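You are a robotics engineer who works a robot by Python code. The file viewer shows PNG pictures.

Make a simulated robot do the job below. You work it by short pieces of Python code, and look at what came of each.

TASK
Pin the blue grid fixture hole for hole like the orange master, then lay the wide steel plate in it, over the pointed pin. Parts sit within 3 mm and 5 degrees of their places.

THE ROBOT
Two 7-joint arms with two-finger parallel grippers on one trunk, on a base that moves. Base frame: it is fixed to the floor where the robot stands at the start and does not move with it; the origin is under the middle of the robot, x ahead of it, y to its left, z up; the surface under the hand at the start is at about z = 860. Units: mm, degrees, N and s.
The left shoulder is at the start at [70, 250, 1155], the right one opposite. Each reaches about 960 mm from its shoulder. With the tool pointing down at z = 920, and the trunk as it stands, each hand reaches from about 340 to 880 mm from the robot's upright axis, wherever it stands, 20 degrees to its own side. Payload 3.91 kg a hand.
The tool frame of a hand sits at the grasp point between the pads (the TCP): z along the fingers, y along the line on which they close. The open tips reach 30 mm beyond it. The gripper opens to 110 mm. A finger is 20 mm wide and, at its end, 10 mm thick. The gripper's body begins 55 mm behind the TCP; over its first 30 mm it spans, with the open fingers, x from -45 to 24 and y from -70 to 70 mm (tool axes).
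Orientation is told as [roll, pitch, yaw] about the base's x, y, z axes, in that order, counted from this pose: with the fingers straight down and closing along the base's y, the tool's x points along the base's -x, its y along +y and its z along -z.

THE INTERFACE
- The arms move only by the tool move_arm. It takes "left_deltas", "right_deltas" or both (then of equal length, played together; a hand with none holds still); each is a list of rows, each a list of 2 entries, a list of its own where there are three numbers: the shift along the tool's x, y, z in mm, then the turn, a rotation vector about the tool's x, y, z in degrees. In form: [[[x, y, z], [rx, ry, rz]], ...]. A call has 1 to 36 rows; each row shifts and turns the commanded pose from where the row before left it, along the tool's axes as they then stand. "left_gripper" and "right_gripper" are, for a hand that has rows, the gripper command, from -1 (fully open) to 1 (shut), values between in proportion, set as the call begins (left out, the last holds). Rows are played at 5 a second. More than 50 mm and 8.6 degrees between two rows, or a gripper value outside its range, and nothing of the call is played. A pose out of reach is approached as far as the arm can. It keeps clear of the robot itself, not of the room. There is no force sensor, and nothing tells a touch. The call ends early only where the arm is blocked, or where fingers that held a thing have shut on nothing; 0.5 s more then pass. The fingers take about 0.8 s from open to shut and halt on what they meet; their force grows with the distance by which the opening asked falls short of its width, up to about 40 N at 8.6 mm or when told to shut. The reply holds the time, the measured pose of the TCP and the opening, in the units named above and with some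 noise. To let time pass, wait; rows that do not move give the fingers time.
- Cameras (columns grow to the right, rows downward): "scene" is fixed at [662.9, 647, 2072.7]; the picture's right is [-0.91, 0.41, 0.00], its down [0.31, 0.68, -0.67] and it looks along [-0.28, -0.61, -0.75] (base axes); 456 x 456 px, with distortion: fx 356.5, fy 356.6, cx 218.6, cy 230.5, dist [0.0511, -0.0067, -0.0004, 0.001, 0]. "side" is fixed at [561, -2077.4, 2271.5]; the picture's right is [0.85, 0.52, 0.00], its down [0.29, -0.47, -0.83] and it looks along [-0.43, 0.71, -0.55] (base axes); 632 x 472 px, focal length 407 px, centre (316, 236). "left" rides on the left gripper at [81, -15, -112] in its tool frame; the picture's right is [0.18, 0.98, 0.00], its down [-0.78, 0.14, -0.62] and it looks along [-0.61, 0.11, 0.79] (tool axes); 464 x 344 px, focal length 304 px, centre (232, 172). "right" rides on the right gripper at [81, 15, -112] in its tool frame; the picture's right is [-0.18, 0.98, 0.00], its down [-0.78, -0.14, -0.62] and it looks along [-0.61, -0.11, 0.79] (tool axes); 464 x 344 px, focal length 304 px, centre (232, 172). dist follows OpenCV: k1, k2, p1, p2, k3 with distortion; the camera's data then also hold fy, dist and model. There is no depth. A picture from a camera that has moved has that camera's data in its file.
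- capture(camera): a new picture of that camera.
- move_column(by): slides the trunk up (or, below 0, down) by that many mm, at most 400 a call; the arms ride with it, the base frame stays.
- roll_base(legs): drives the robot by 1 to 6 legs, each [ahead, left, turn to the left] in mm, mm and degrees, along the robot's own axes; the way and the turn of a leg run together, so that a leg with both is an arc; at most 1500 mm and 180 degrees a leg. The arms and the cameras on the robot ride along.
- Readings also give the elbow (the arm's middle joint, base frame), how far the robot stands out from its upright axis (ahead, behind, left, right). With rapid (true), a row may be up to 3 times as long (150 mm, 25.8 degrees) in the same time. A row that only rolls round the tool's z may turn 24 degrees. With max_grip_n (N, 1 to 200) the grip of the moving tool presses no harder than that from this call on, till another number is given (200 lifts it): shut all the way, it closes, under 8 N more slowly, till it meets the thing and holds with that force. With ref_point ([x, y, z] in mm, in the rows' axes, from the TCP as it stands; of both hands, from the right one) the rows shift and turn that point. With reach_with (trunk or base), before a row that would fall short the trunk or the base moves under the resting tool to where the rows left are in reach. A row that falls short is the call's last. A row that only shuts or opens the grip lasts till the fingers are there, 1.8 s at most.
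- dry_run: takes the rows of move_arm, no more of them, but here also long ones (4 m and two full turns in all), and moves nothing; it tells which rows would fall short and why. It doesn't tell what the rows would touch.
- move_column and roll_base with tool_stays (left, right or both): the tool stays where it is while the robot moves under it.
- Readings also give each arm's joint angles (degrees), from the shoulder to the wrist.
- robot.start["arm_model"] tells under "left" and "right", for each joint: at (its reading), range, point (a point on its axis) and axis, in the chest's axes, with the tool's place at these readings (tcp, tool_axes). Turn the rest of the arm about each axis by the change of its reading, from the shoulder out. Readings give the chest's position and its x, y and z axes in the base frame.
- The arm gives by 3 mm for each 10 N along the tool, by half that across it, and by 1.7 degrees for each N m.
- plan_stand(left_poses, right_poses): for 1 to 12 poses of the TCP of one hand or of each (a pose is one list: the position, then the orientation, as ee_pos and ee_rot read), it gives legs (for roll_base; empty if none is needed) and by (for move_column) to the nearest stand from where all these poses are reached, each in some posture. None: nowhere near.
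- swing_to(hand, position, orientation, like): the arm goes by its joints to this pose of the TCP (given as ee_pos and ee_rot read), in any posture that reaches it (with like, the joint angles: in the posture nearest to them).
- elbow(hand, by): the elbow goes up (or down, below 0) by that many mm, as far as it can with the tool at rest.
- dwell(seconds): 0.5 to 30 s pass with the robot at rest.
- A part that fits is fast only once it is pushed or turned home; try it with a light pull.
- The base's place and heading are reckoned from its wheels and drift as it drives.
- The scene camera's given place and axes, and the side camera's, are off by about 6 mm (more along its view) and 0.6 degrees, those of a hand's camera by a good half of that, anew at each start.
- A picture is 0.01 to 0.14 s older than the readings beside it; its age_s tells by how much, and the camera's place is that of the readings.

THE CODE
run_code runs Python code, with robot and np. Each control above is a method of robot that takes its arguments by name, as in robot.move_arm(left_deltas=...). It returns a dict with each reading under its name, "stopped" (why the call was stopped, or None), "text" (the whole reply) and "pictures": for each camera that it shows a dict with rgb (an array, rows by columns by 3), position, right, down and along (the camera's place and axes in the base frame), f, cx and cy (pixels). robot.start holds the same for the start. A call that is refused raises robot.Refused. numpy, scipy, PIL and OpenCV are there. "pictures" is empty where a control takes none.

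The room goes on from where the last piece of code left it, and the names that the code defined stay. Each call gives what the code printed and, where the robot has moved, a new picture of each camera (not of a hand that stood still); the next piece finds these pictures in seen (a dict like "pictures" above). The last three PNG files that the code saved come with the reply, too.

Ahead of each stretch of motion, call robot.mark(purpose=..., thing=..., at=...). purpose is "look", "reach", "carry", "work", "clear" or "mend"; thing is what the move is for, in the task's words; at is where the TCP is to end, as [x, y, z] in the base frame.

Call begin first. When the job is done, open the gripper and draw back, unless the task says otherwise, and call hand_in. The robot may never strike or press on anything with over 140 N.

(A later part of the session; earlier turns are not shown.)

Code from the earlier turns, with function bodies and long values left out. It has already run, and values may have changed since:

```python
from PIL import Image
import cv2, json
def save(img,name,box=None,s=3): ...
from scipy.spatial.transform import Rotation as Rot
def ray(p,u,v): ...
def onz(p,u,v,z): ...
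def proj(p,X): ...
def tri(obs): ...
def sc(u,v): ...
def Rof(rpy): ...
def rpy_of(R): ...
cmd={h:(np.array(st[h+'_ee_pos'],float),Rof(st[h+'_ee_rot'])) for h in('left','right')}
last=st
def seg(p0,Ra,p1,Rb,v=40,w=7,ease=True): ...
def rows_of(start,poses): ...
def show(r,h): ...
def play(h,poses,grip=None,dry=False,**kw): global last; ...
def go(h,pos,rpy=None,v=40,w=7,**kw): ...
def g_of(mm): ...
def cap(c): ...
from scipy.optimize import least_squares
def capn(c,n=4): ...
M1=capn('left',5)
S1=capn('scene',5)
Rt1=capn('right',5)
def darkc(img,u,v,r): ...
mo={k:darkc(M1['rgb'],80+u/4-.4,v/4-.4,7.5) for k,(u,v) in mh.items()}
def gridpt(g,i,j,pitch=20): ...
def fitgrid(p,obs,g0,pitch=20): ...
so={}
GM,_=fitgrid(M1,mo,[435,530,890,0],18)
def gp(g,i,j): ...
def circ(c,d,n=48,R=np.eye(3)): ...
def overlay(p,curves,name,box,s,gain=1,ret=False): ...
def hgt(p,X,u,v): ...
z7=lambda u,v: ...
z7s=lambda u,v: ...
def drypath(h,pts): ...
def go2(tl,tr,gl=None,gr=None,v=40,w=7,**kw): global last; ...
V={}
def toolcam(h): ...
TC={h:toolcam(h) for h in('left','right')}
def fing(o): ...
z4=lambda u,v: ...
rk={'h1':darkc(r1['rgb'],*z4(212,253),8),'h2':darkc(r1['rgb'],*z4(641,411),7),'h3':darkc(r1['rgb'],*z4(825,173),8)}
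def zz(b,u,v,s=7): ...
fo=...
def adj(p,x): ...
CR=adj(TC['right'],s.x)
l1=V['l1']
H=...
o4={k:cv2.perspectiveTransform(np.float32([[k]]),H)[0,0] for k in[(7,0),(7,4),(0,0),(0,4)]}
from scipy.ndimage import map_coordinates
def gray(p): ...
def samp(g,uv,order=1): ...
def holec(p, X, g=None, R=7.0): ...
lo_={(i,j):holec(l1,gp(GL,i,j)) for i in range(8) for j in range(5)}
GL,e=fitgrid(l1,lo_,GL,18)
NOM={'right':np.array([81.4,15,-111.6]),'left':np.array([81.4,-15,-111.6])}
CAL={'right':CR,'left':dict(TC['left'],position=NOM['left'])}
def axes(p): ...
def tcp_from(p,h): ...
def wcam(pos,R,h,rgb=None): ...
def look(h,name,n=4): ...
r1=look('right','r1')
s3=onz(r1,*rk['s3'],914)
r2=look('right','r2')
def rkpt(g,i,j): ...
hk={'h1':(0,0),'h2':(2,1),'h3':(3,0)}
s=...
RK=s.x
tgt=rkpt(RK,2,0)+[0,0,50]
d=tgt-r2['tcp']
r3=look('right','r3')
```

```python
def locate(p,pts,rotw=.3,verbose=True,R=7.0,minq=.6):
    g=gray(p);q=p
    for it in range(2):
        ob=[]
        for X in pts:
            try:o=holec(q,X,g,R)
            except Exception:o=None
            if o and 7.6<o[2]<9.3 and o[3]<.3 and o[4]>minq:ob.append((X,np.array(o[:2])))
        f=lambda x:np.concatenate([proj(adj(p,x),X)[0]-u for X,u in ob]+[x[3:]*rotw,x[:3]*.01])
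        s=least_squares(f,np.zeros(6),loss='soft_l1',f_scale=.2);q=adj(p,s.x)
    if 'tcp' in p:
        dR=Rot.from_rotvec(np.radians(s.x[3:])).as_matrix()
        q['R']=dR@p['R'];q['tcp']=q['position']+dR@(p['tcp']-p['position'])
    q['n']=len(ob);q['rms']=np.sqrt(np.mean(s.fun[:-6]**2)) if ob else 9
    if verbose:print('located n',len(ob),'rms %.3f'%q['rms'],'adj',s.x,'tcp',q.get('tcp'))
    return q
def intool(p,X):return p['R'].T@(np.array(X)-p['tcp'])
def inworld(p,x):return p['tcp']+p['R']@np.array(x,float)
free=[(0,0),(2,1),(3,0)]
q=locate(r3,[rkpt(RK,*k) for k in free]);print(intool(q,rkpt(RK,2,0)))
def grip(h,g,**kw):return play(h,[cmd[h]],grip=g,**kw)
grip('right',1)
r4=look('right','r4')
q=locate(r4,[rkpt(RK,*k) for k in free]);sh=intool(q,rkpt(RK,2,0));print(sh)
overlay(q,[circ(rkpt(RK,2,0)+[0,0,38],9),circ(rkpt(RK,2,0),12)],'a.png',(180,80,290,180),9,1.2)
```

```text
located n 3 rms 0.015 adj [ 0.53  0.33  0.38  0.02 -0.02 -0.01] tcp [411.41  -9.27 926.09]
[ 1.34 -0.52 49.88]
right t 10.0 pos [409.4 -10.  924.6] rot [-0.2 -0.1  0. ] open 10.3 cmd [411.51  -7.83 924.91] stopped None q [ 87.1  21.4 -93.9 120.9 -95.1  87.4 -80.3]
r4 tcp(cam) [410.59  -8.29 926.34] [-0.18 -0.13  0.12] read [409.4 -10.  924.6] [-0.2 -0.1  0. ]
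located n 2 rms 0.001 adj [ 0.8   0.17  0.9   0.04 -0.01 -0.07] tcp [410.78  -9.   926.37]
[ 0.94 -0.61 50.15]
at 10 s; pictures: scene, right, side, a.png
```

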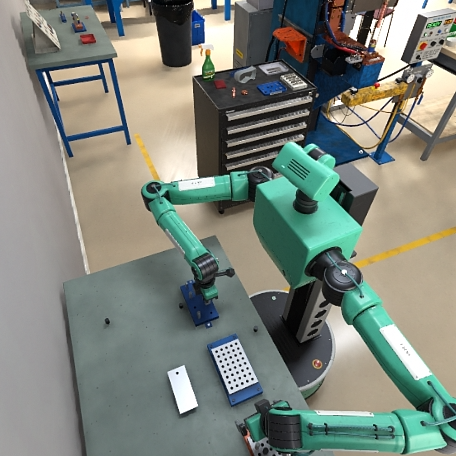

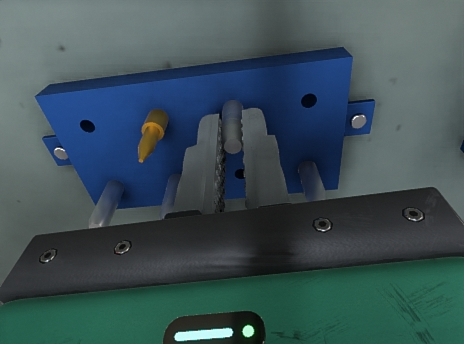

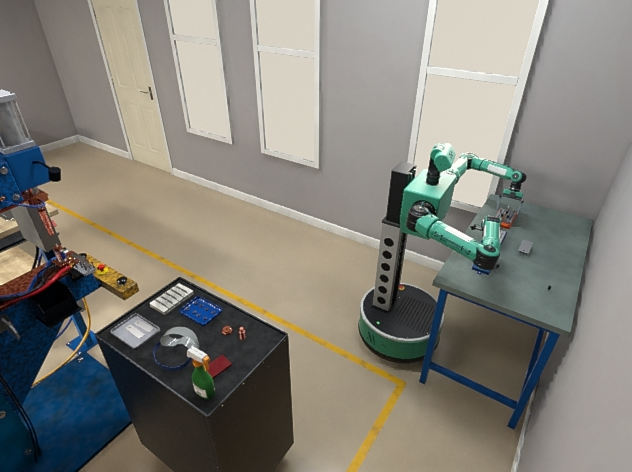

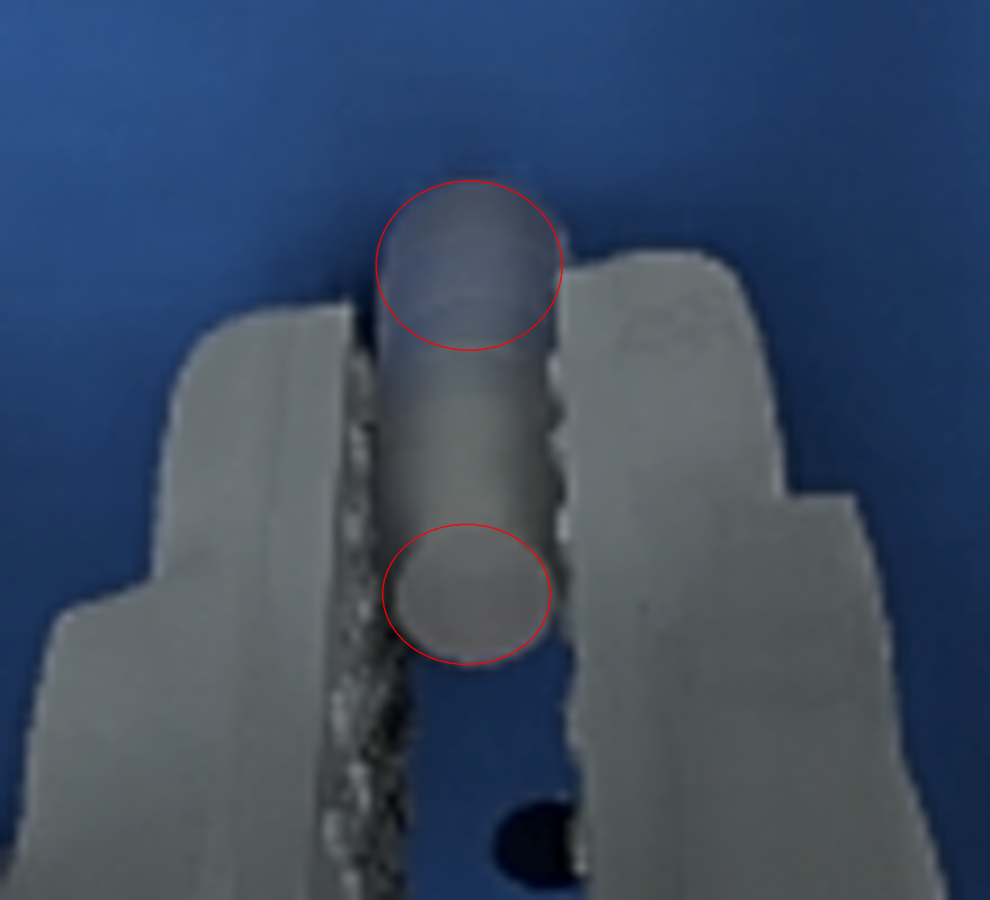

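```python
def arc(h,p1,zc,rpy=None,up=25,dn=12,v0=9,v1=8,vmax=45,acc=12):
    # straight up, rounded over height zc, straight down
    p0,Ra=cmd[h];p1=np.array(p1,float);Rb=Ra if rpy is None else Rof(rpy)
    A=np.array([*p0[:2],zc]);B=np.array([*p1[:2],zc]);Ld=np.linalg.norm(B-A);e=(B-A)/Ld
    ra=max(0,min(zc-p0[2]-up,Ld/2,40));rb=max(0,min(zc-p1[2]-dn,Ld/2,40));Z=np.array([0,0,1.])
    t=np.linspace(0,1,20)[:,None];bz=lambda a,b,c:(1-t)**2*a+2*t*(1-t)*b+t*t*c
    pts=np.vstack([p0,bz(A-Z*ra,A,A+e*ra),bz(B-e*rb,B,B-Z*rb),p1])
    s=np.r_[0,np.cumsum(np.linalg.norm(np.diff(pts,axis=0),axis=1))];Lt=s[-1]
    rv=Rot.from_matrix(Ra.T@Rb).as_rotvec()
    for n in range(2,37):
        k=np.arange(n);v=np.minimum(np.minimum(v0+acc*k,v1+acc*k[::-1]),vmax)
        if v.sum()>=Lt and np.degrees(np.linalg.norm(rv))*v.max()/v.sum()*Lt/(Lt-up-dn)<8.3:break
    ss=np.cumsum(v)*Lt/v.sum()
    return [(np.array([np.interp(x,s,pts[:,a]) for a in range(3)]),Ra@Rot.from_rotvec(rv*np.clip((x-up)/(Lt-up-dn),0,1)).as_matrix()) for x in ss]
GF=np.array([423.5,247.8,896.3,-2.63])
t=gp(GF,6,4)+[2,1.5,72]
robot.mark(purpose="carry",thing="steel pin",at=[float(t[0]),float(t[1]),946])
r=play('right',arc('right',t,1000,up=45))
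r5=look('right','r5');l2=capn('left')
allh=[(i,j) for i in range(8) for j in range(5)]
overlay(r5,[circ(gp(GF,*k),8.4) for k in allh],'a.png',(40,0,340,200),4,1.1)
save(l2['rgb'],'b.png',(140,90,300,220),7)
```

```text
right t 13.0 pos [462.1 291.1 968. ] rot [-0.2 -0.1  0. ] open 10.3 cmd [463.53 292.6  968.3 ] stopped None q [ 91.8 -22.1 -90.9  67.3 -88.2  89.1 -90.6]
r5 tcp(cam) [459.71 292.78 969.27] [-0.14 -0.09  0.11] read [462.1 291.1 968. ] [-0.2 -0.1  0. ]
at 13 s; pictures: scene, right, side, a.png, b.png
```

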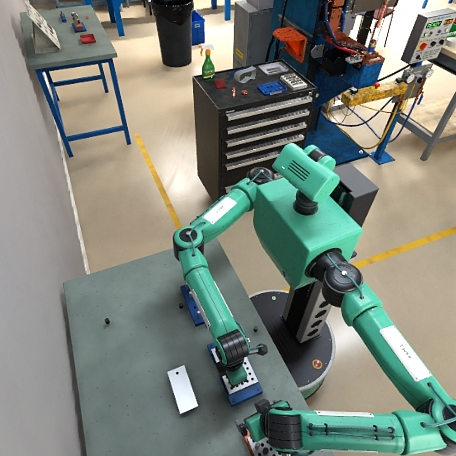

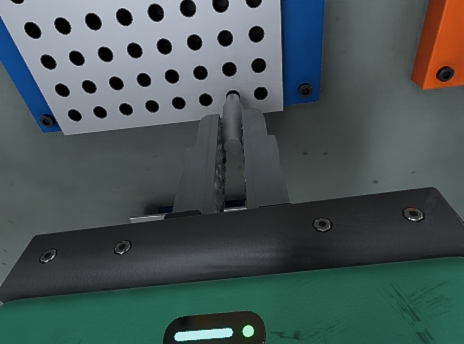

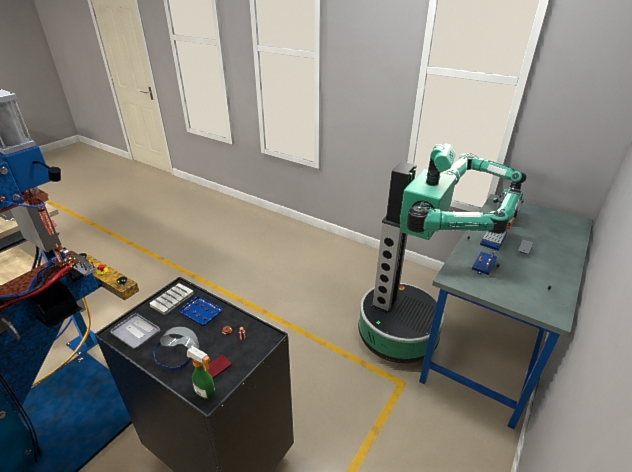

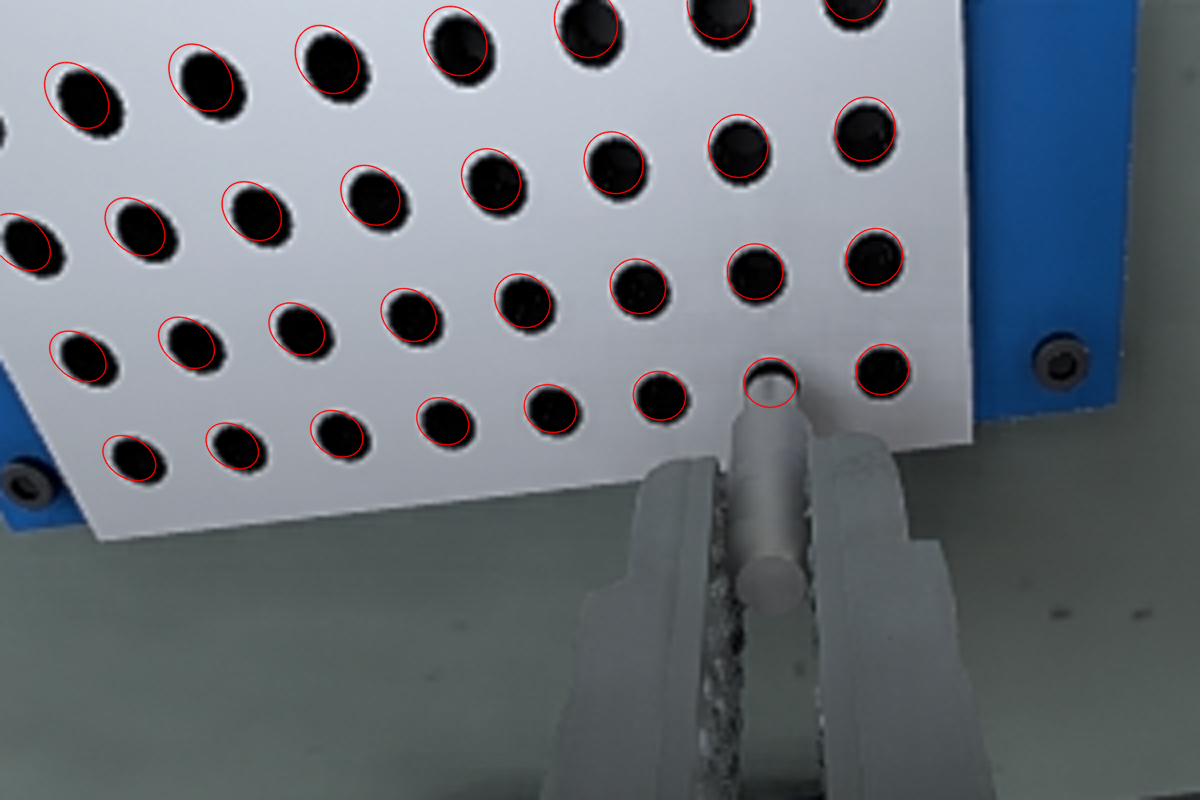

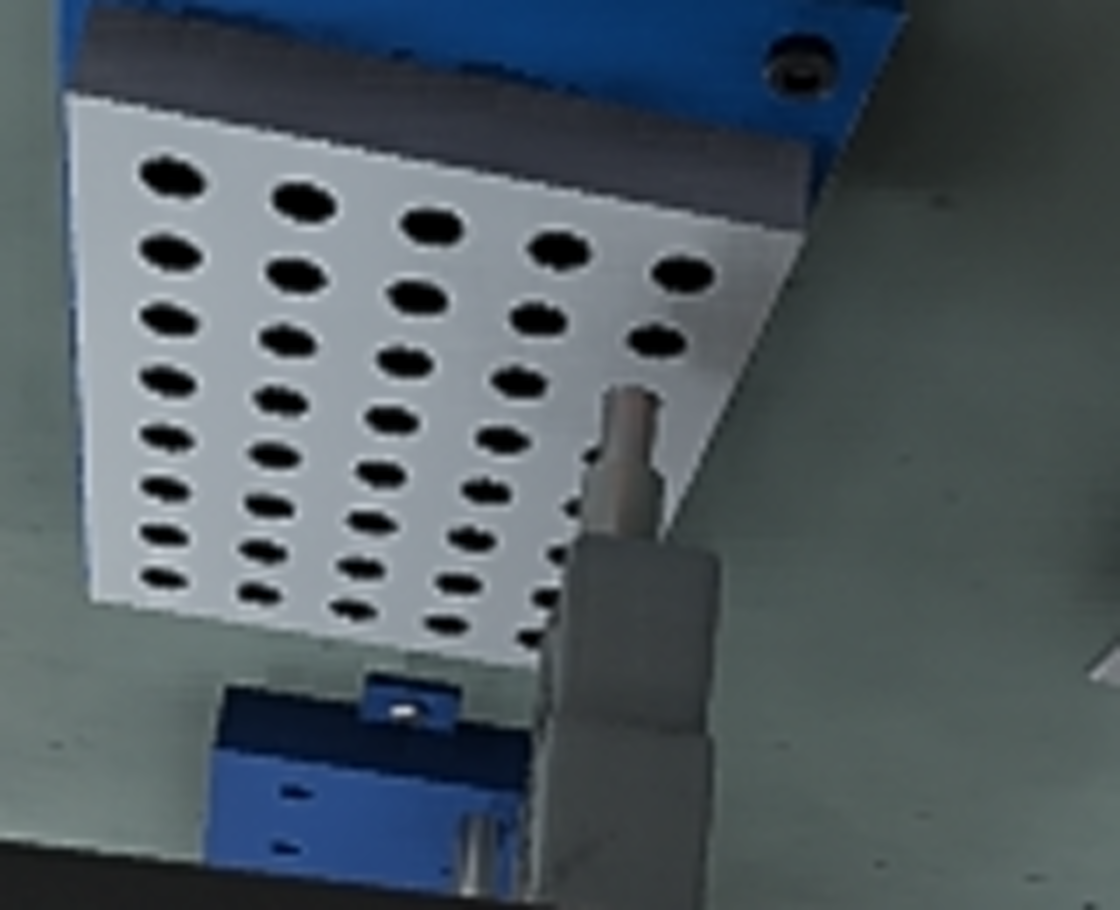

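```python
ob={}
for k in allh:
    o=holec(r5,gp(GF,*k))
    if o and 7.6<o[2]<9.3 and o[3]<.3:ob[k]=o
g,e=fitgrid(r5,ob,GF,18);print(g,e,len(ob),np.mean([o[2] for o in ob.values()]))
GF=g
GP=[gp(GF,*k) for k in allh]
q5=locate(r5,GP,rotw=.05)
lbase=adj(l1,np.r_[GF[:3]-GL[:3],0,0,0])
def lookL(n=3):
    global lbase
    p=capn('left',n);lbase=locate(dict(lbase,rgb=p['rgb']),GP,rotw=.5);return lbase
lbase=locate(lbase,GP,rotw=.02)
ql=lookL()
S_=inworld(q5,sh);print('shoulder - hole',S_-gp(GF,6,4),rpy_of(q5['R']))
def pincurves(S,kind,ax=np.array([0,0,1.]),Ls=14):
    c=[circ(S-ax*Ls,8)]
    if kind=='s':c+=[circ(S,12),circ(S+ax*38,8.6)]
    if kind=='b':c+=[circ(S,14),circ(S+ax*17.5,14)]
    if kind=='g':c+=[circ(S,12),circ(S+ax*16,12),circ(S+ax*42,2)]
    return c
def both(q,ql,S,kind,name='a.png',extra=[],ax=np.array([0,0,1.])):
    ims=[]
    for p,hw,s in((q,20,7),(ql,10,14)):
        c=proj(p,S+[0,0,10 if p is q else 0])[0].round().astype(int);box=(c[0]-hw,c[1]-3*hw,c[0]+hw,c[1]+3*hw)
        ims+=[overlay(p,[],'',box,s,1.2,True),overlay(p,pincurves(S,kind,ax)+extra,'',box,s,1.2,True)]
    Image.fromarray(np.hstack(ims)).save(name)
both(q5,ql,S_,'s',extra=[circ(gp(GF,6,4),8.4)])
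```

```text
[425.19 247.85 894.13  -2.63] 0.09826912076667431 25 8.593591823568504
located n 26 rms 0.026 adj [ 1.88 -0.34  0.78  0.11  0.58 -0.  ] tcp [461.66 291.81 968.57]
located n 10 rms 0.039 adj [-1.22 -0.    0.49  0.07 -0.3   0.06] tcp None
located n 9 rms 0.037 adj [ 0.2  -0.24 -0.2  -0.01  0.05  0.  ] tcp None
shoulder - hole [-2.93  0.   24.3 ] [-0.06  0.49  0.05]
at 13 s; pictures: a.png
```

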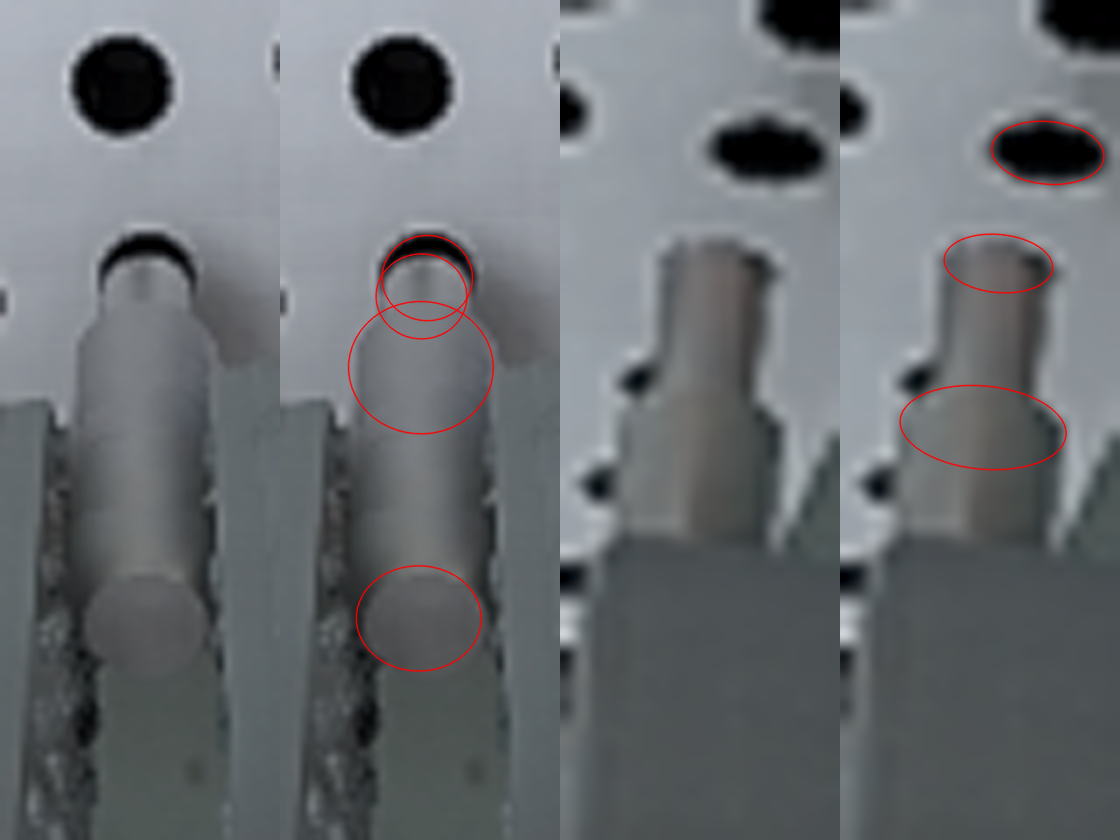

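```python
# rotation from the grid, translation from the fingers
Acam=r5['R'].T@axes(q5)
C2=dict(CR,right=Acam[:,0],down=Acam[:,1],along=Acam[:,2])
fo2=fo+[([10,-14.35,30],zz((100,0),411,467,4)),([10,14.35,30],zz((100,0),640,430,4))]
s=least_squares(lambda x:np.concatenate([proj(adj(C2,np.r_[x,0,0,0]),np.array(X,float))[0]-u for X,u in fo2]),np.zeros(3));C2=adj(C2,np.r_[s.x,0,0,0]);print(C2['position'],s.fun)
def conv(x):return C2['position']+axes(C2)@axes(CR).T@(x-CR['position'])
sh2=conv(sh+[0,.45,-.3]);print(sh2,conv(sh+[0,.5,-38.3]))
C2['position']=C2['position']-[0,sh2[1],0];sh2[1]=0
CAL['right']=C2
for n in('r1','r2','r3','r4','r5'):V[n]=dict(wcam(V[n]['tcp'],V[n]['R'],'right',V[n]['rgb']),cmd=V[n]['cmd'])
r1,r2,r3,r4,r5=[V[n] for n in('r1','r2','r3','r4','r5')]
old=GF.copy();GF,e=fitgrid(r5,ob,GF,18);print(GF,e);GP=[gp(GF,*k) for k in allh]
lbase=adj(lbase,np.r_[GF[:3]-old[:3],0,0,0])
out=[]
for p in(r1,r2,r3):
    o_={k:holec(p,rkpt(RK,*k)) for k in free}
    s=least_squares(lambda g:np.concatenate([proj(p,rkpt(g,*k))[0]-o[:2] for k,o in o_.items()]),RK);print(s.x);out.append(s.x)
RK=np.mean(out,0)
def locate(p,pts,rotw=.3,verbose=True,R=7.0,minq=.6,maxerr=.3):
    g=gray(p);q=p
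    for it in range(2):
        ob=[]
        for X in pts:
            try:o=holec(q,X,g,R)
            except Exception:o=None
            if o and 7.6<o[2]<9.3 and o[3]<maxerr and o[4]>minq:ob.append((X,np.array(o[:2])))
        for k in range(2):
            f=lambda x:np.concatenate([proj(adj(p,x),X)[0]-u for X,u in ob]+[x[3:]*rotw,x[:3]*.01])
            s=least_squares(f,np.zeros(6),loss='soft_l1',f_scale=.1);q=adj(p,s.x)
            if k==0 and len(ob)>5: ob=[o for o,e in zip(ob,np.linalg.norm(s.fun[:-6].reshape(-1,2),axis=1)) if e<.2]
    if 'tcp' in p:
        dR=Rot.from_rotvec(np.radians(s.x[3:])).as_matrix()
        q['R']=dR@p['R'];q['tcp']=q['position']+dR@(p['tcp']-p['position'])
    q['n']=len(ob);q['rms']=np.sqrt(np.mean(s.fun[:-6]**2)) if ob else 9
    if verbose:print('located n',len(ob),'rms %.3f'%q['rms'],'adj',s.x,'tcp',q.get('tcp'))
    return q
def lookL(n=3):
    global lbase
    p=capn('left',n);lbase=locate(dict(lbase,rgb=p['rgb']),GP,rotw=.5,maxerr=4);return lbase
ql=lookL();sh=sh2
q5=locate(r5,GP);H_=gp(GF,6,4)
d=H_+[0,0,16.5]-inworld(q5,sh);print(d)
go('right',cmd['right'][0]+d,v=6)
def check(name,kind):
    global q,ql
    q=locate(look('right',name),GP);ql=lookL();S=inworld(q,sh);print('shoulder-hole',S-H_,'rpy',rpy_of(q['R']),'cmd-tcp',cmd['right'][0]-q['tcp'])
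    both(q,ql,S,kind,extra=[circ(H_,8.5)]);return S
S_=check('r6','s')
```

```text
[  79.7    13.28 -111.52] [-0.53 -0.64  0.39  0.63  0.38 -0.97  0.17  0.75  0.69 -0.31  1.19  1.32
 -0.47 -0.26 -0.03  0.66  0.13 -0.68 -1.74 -0.25]
[ 1.21 -0.24 49.88] [ 0.82 -0.26 11.88]
[424.68 248.04 894.16  -2.63] 0.024505321512654277
[431.75 -32.21 876.18  -2.64  48.06]
[432.33 -32.6  876.1   -2.7   48.01]
[432.03 -33.04 875.74  -2.68  47.93]
located n 34 rms 0.043 adj [ 0.19  0.07 -0.21 -0.04  0.03 -0.03] tcp None
located n 26 rms 0.026 adj [-0.   -0.    0.01  0.    0.   -0.  ] tcp [460.9  291.94 968.64]
[ 2.92 -0.45 -8.1 ]
right t 13.8 pos [464.  290.8 960.1] rot [-0.1 -0.1 -0.1] open 10.3 cmd [466.45 292.15 960.2 ] stopped None q [ 91.2 -22.1 -91.5  66.8 -88.5  88.7 -91.1]
r6 tcp(cam) [463.53 291.45 962.17] [-0.13 -0.03 -0.07] read [464.  290.8 960.1] [-0.1 -0.1 -0.1]
located n 25 rms 0.030 adj [ 0.52  0.45  0.6  -0.05  0.07  0.1 ] tcp [464.18 291.62 961.66]
located n 34 rms 0.048 adj [-0.01  0.11 -0.16 -0.    0.02  0.02] tcp None
shoulder-hole [ 0.26  0.14 17.62] rpy [-0.16  0.    0.01] cmd-tcp [ 2.27  0.53 -1.46]
at 14 s; pictures: scene, right, side, a.png
```

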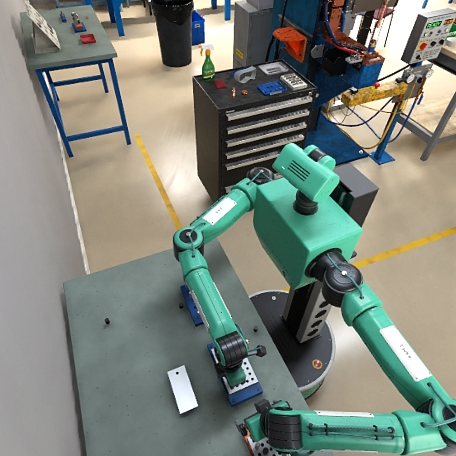

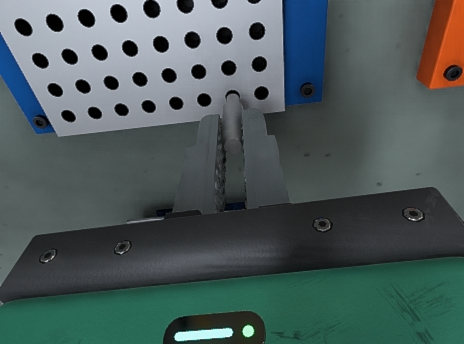

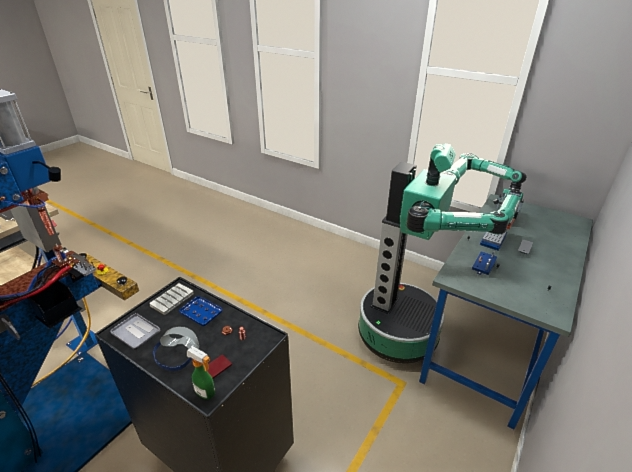

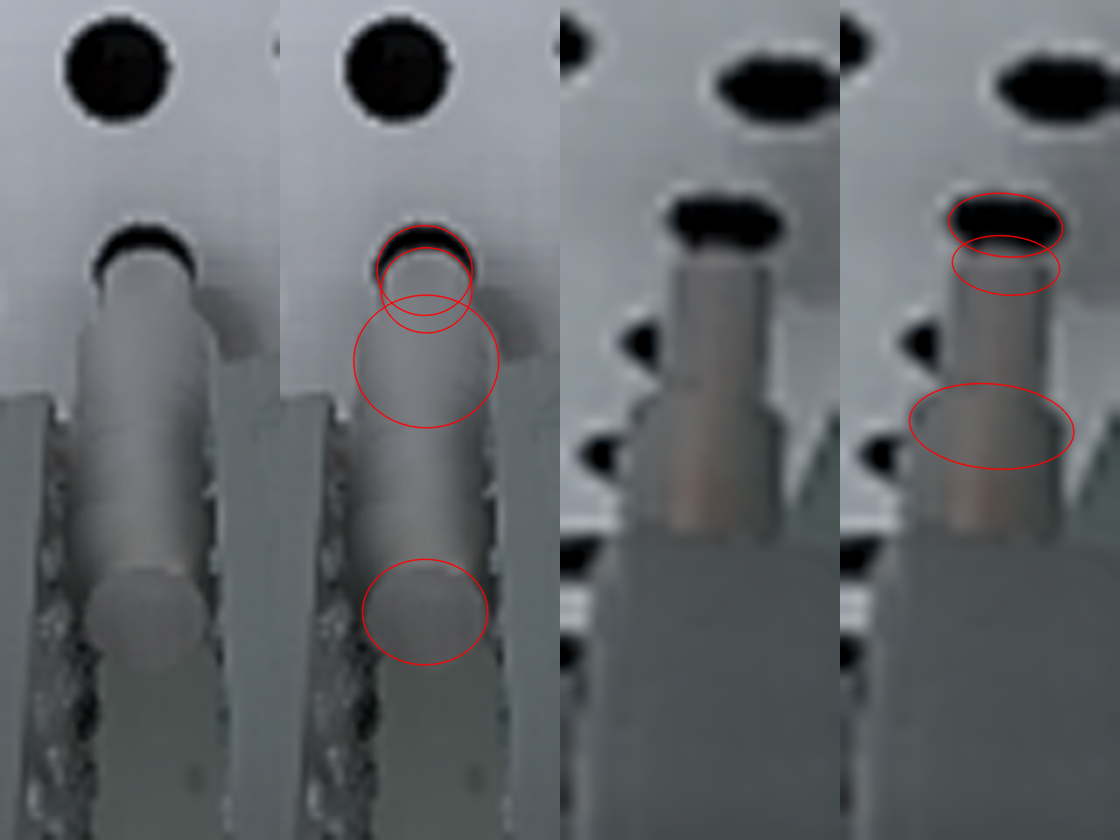

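```python
go('right',cmd['right'][0]+[0,-.1,-9],v=4)
S_=check('r7','s')
```

```text
right t 14.9 pos [463.5 292.9 950.2] rot [-0.1  0.   0. ] open 10.3 cmd [466.45 292.05 951.2 ] stopped None q [ 90.5 -22.1 -92.1  66.6 -88.9  88.  -91.3]
r7 tcp(cam) [463.12 291.89 953.43] [-0.06 -0.01  0.  ] read [463.5 292.9 950.2] [-0.1  0.   0. ]
located n 24 rms 0.031 adj [ 1.28 -0.82  0.79 -0.04  0.07  0.05] tcp [464.46 291.56 952.51]
located n 32 rms 0.041 adj [-0.45  0.1   0.13  0.   -0.05  0.02] tcp None
shoulder-hole [0.48 0.11 8.47] rpy [-0.12  0.07  0.05] cmd-tcp [ 1.99  0.49 -1.31]
at 15 s; pictures: scene, right, side, a.png
```

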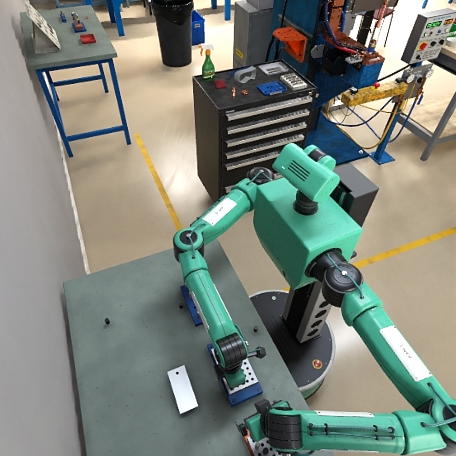

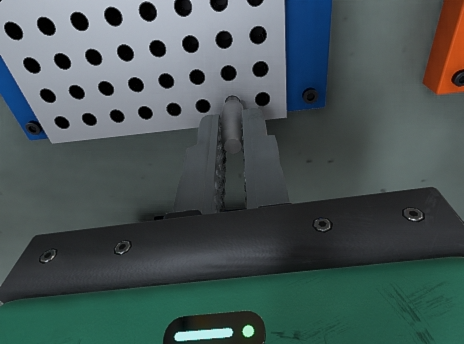

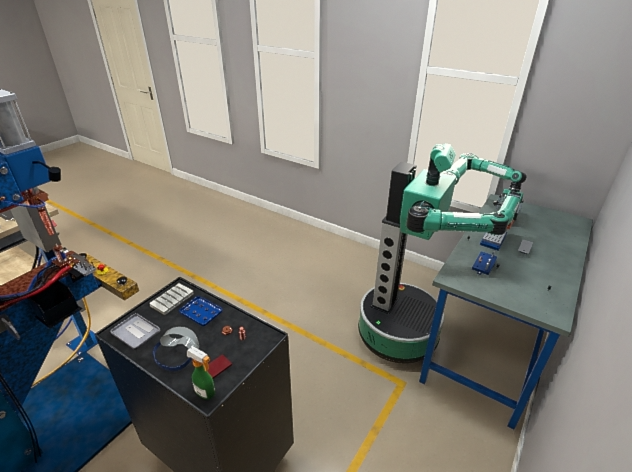

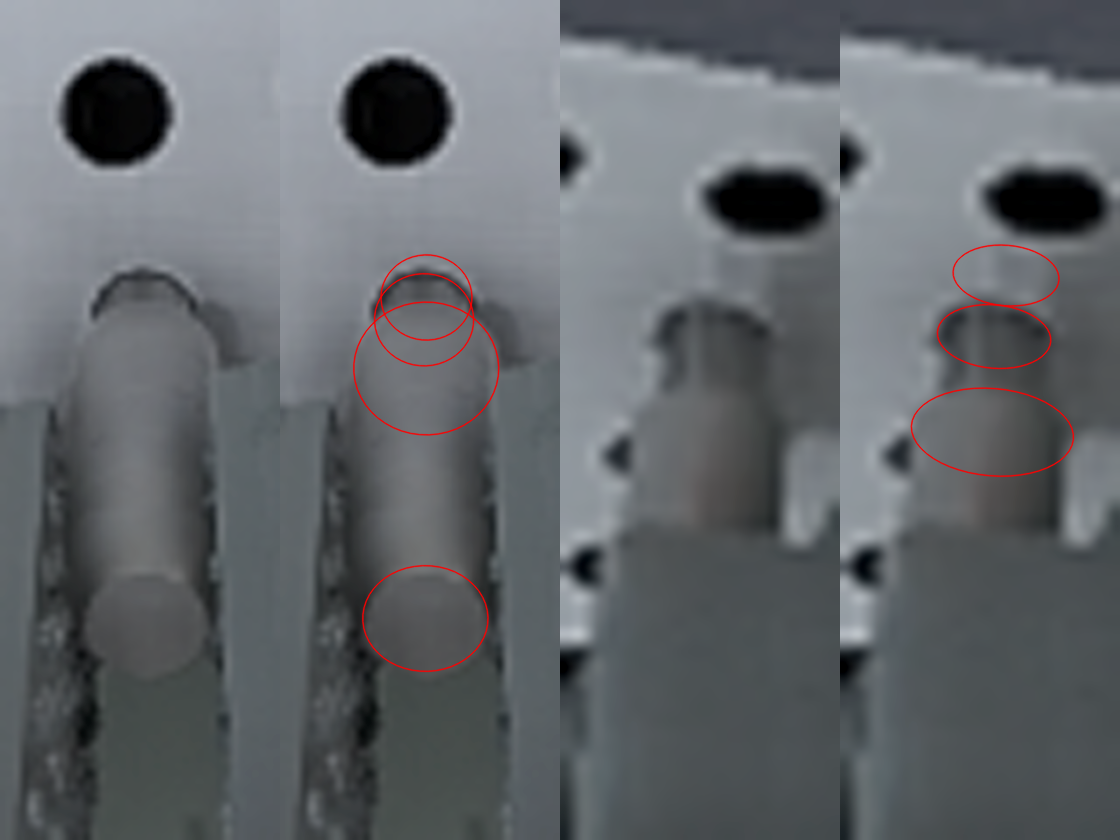

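```python
robot.mark(purpose="work",thing="steel pin",at=[464.5,291.6,943])
go('right',cmd['right'][0]+[-.1,0,-12],v=4)
S_=check('r8','s')
```

```text
right t 16.1 pos [464.6 292.1 942.3] rot [-0.1  0.   0. ] open 10.3 cmd [466.35 292.05 939.2 ] stopped None q [ 89.7 -22.3 -92.8  66.3 -89.3  87.4 -91.4]
r8 tcp(cam) [463.17 291.73 944.87] [-0.05 -0.04 -0.05] read [464.6 292.1 942.3] [-0.1  0.   0. ]
located n 23 rms 0.027 adj [ 0.5  -0.39  0.57 -0.03  0.02  0.08] tcp [464.37 291.59 944.14]
located n 32 rms 0.038 adj [-0.29 -0.45  0.16 -0.    0.01 -0.01] tcp None
shoulder-hole [0.45 0.16 0.1 ] rpy [-0.1  -0.    0.06] cmd-tcp [ 1.99  0.46 -4.94]
at 16 s; pictures: scene, right, side, a.png
```

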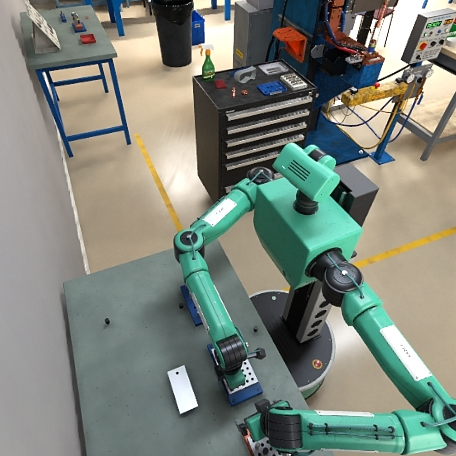

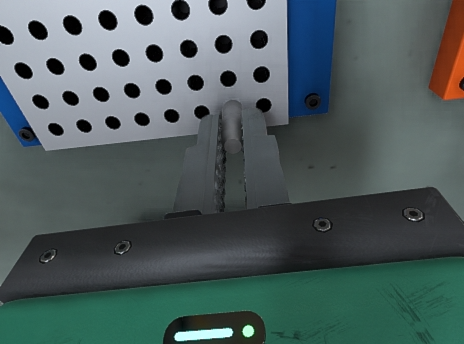

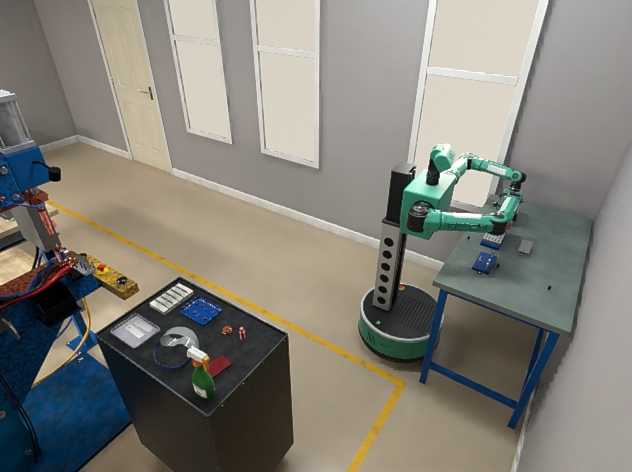

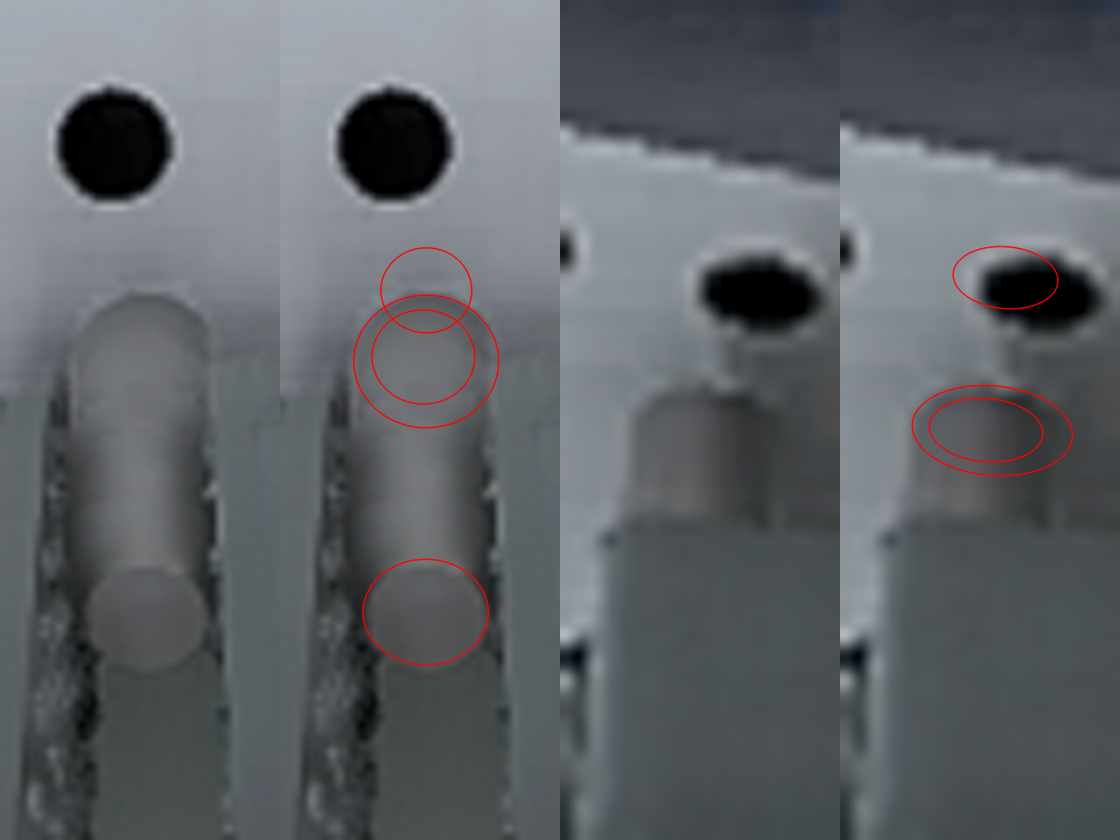

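```python
print('true grip point',intool(q,H_))
obsS=[(gp(GF,*k),np.array(o[:2])) for k,o in so.items() if k[0] in(0,7) and k[1] in(0,4)]+[(rkpt(RK,*k),np.array(darkc(S1['rgb'],*z7s(*uv),2.5)[:2])) for k,uv in{(0,0):(272,174),(2,1):(245,331),(3,0):(358,370)}.items()]
s=least_squares(lambda x:np.concatenate([proj(adj(S1,x),X)[0]-u for X,u in obsS]+[x[:3]*.03,x[3:]*.3]),np.zeros(6));SC=adj(S1,s.x);print(s.x,s.fun)
B={n:onz(SC,*uv,890) for n,uv in dict(b1=z7s(147,313),b2=z7s(669,474),b3=(106.6,319.8)).items()};print(B)
r0=wcam(*tcp_from(Rt1,'right'),'right',Rt1['rgb'])
q1=locate(r1,[rkpt(RK,*k) for k in free])
b1,e=tri([(r0,295+20.5-.45,8+22-.45),(q1,*rk['b1'])]);print(b1,e,onz(q1,*rk['b1'],890.5))
print('b3',onz(r0,262+21.3-.45,180+22.5-.45,890.5))
b1=onz(q1,*rk['b1'],890.5)
OFF=np.array([1.5,1.0,-1.3])
robot.mark(purpose="clear",thing="steel pin",at=[464.5,291.6,985])
play('right',[(cmd['right'][0]+[0,0,2],cmd['right'][1])],grip=g_of(30))
robot.mark(purpose="reach",thing="black rest pin",at=[float(b1[0]),float(b1[1]),907])
play('right',arc('right',b1+OFF+[0,0,42],990,up=25,dn=25,v0=12,v1=10))
p=look('right','r9');q=locate(p,[rkpt(RK,2,1)],rotw=3)
overlay(p,pincurves(b1-[0,0,17.5],'b')+[circ(rkpt(RK,2,1),8.5)],'a.png',(130,0,350,170),5,1.3)
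```

```text
true grip point [ 1.66 -0.16 49.98]
[-1.08 -4.95 -4.85 -0.07 -0.01 -0.58] [ 0.01  0.01  0.01 -0.02 -0.05  0.04 -0.04 -0.08 -0.05  0.02  0.01  0.06
  0.11 -0.01 -0.03 -0.15 -0.15 -0.02 -0.   -0.17]
{'b1': array([502.19, -36.89, 890.  ]), 'b2': array([295.02, 161.54, 890.  ]), 'b3': array([765.12, -91.64, 890.  ])}
located n 3 rms 0.023 adj [ 0.63 -0.29 -0.13 -0.01  0.06 -0.04] tcp [ 413.91  -10.66 1030.56]
[501.5  -37.68 891.17] [np.float64(0.626686297221118), np.float64(0.6266862972212047)] [501.41 -38.19 890.5 ]
b3 [763.96 -91.92 890.5 ]
right t 16.9 pos [464.2 292.8 941.7] rot [-0.2  0.   0. ] open 30.2 cmd [466.35 292.05 941.2 ] stopped None q [ 89.6 -22.2 -92.9  66.4 -89.3  87.3 -91.4]
right t 19.9 pos [502.1 -37.7 929.6] rot [-0.2  0.1  0. ] open 30.2 cmd [502.91 -37.19 931.2 ] stopped None q [ 88.2  25.5 -92.9 109.2 -92.8  87.2 -96.1]
r9 tcp(cam) [500.66 -37.03 932.53] [-0.2   0.02 -0.03] read [502.1 -37.7 929.6] [-0.2  0.1  0. ]
located n 0 rms 9.000 adj [0. 0. 0. 0. 0. 0.] tcp [501.38 -37.37 931.06]
at 20 s; pictures: scene, right, side, a.png
```

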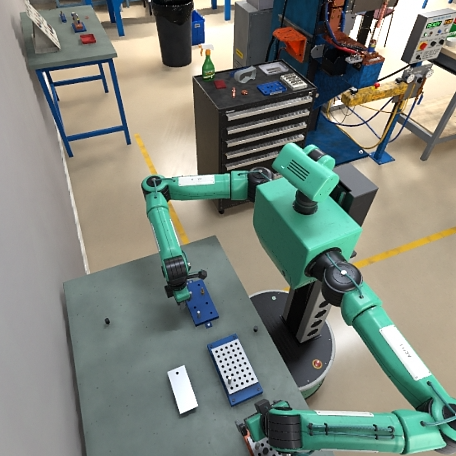

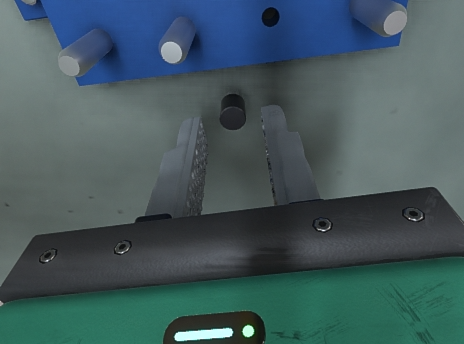

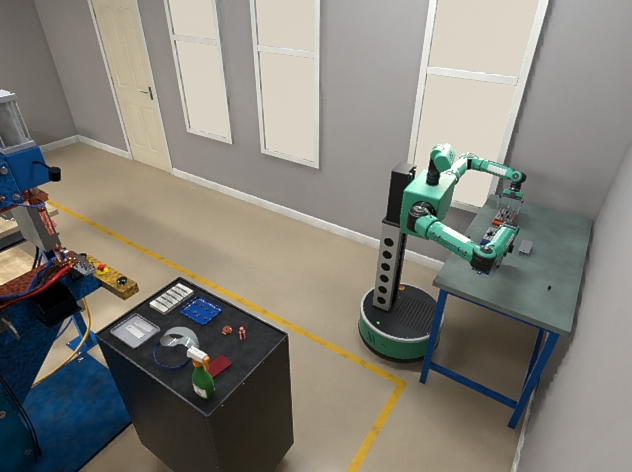

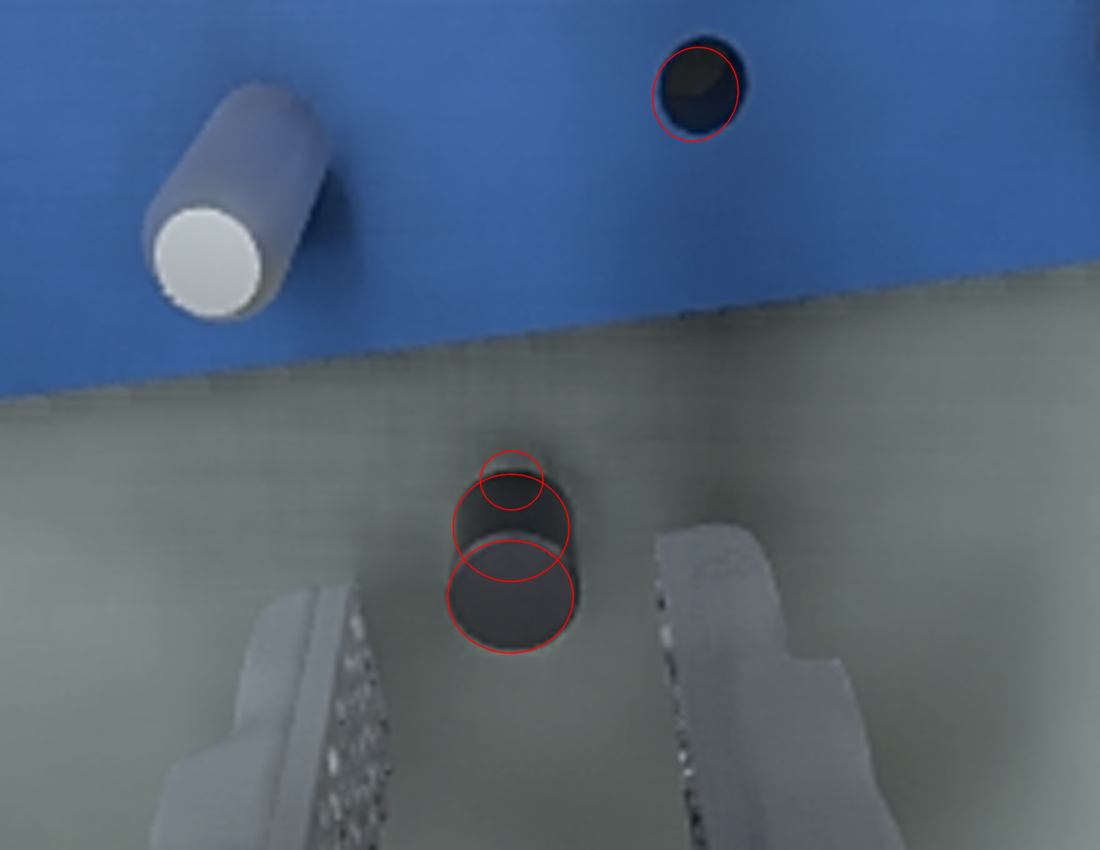

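```python
def outline_edges(p,curves,sign=1,rng=3.,step=1.,minc=8):
    g=gray(p);pts=np.vstack([proj(p,c) for c in curves]).astype(np.float32)
    h=cv2.convexHull(pts)[:,0].astype(float);h=np.vstack([h,h[:1]]);c=h.mean(0)
    s=np.r_[0,np.cumsum(np.linalg.norm(np.diff(h,axis=0),axis=1))];ss=np.arange(0,s[-1],step)
    Pp=np.stack([np.interp(ss,s,h[:,0]),np.interp(ss,s,h[:,1])],1)
    T=np.roll(Pp,-1,0)-np.roll(Pp,1,0);N=np.stack([T[:,1],-T[:,0]],1);N/=np.linalg.norm(N,axis=1)[:,None];N*=np.sign(((Pp-c)*N).sum(1))[:,None]
    t=np.arange(-rng,rng+.01,.1);E=[]
    for a,n in zip(Pp,N):
        I=samp(g,a+t[:,None]*n);d=sign*(I[10:]-I[:-10]);k=d.argmax()
        if d[k]>minc and 2<k<len(d)-3:
            w=np.clip(d-.5*d[k],0,None)*(np.abs(np.arange(len(d))-k)<15);E.append(a+n*(w*t[5:-5]).sum()/w.sum())
    return np.array(E)
def hulldist(p,curves,E):
    from scipy.spatial import ConvexHull
    eq=ConvexHull(np.vstack([proj(p,c) for c in curves])).equations
    return (E@eq[:,:2].T+eq[:,2]).max(1)
def fitblack(p,top):
    x=np.array([top[0],top[1],14.,17.5]);cs=lambda x:[circ([x[0],x[1],top[2]],x[2]),circ([x[0],x[1],top[2]-x[3]],x[2])]
    for rng in(5,3,2.5):
        E=outline_edges(p,cs(x),1,rng);s=least_squares(lambda x:np.r_[hulldist(p,cs(x),E),(x[3]-17.5)*.5],x,loss='soft_l1',f_scale=.2);x=s.x
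    print('black fit',x,len(E),np.median(np.abs(s.fun)));return np.array([x[0],x[1],top[2]])
print('master',fitblack(M1,gp(GM,2,1)+[0,0,17.5])-gp(GM,2,1))
fitblack(q1,b1)
t=fitblack(p,b1)
d=t+[0,0,16.5]-p['tcp'];print(d)
assert np.abs(d[:2]).max()<3
go('right',cmd['right'][0]+d+[0,.1,0],v=12)
p=look('right','r10');t=fitblack(p,t);print(intool(p,t))
assert np.abs(intool(p,t)[:2]).max()<1.5
grip('right',1)
p=look('right','r11');sh=intool(V['r10'],t)+[0,0,17.5];sh[1]=-.1
overlay(p,pincurves(inworld(p,sh),'b'),'a.png',(180,80,290,180),9,1.3)
```

```text
black fit [418.14 500.02  14.68  17.63] 66 0.12963709548299107
master [ 0.16  0.09 17.5 ]
black fit [501.47 -38.51  14.27  17.52] 60 0.08009677341857468
black fit [501.02 -37.68  14.55  17.29] 103 0.11367570154033046
[ -0.36  -0.31 -24.06]
right t 21.1 pos [501.9 -37.2 908.1] rot [-0.2  0.   0. ] open 30.2 cmd [502.55 -37.41 907.14] stopped None q [ 86.4  25.3 -94.2 109.  -95.2  85.7 -96. ]
r10 tcp(cam) [499.48 -37.25 907.85] [-0.13  0.06  0.01] read [501.9 -37.2 908.1] [-0.2  0.   0. ]
black fit [501.14 -38.09  14.53  17.35] 115 0.1505705500806016
[-0.46 -0.81 17.47]
right t 21.6 pos [500.7 -37.3 907.9] rot [-0.2  0.1  0. ] open 13.2 cmd [502.55 -37.41 907.14] stopped None q [ 86.4  25.3 -94.2 108.9 -95.1  85.8 -96.1]
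r11 tcp(cam) [501.82 -36.67 909.07] [-0.17  0.19 -0.03] read [500.7 -37.3 907.9] [-0.2  0.1  0. ]
at 22 s; pictures: scene, right, side, a.png
```

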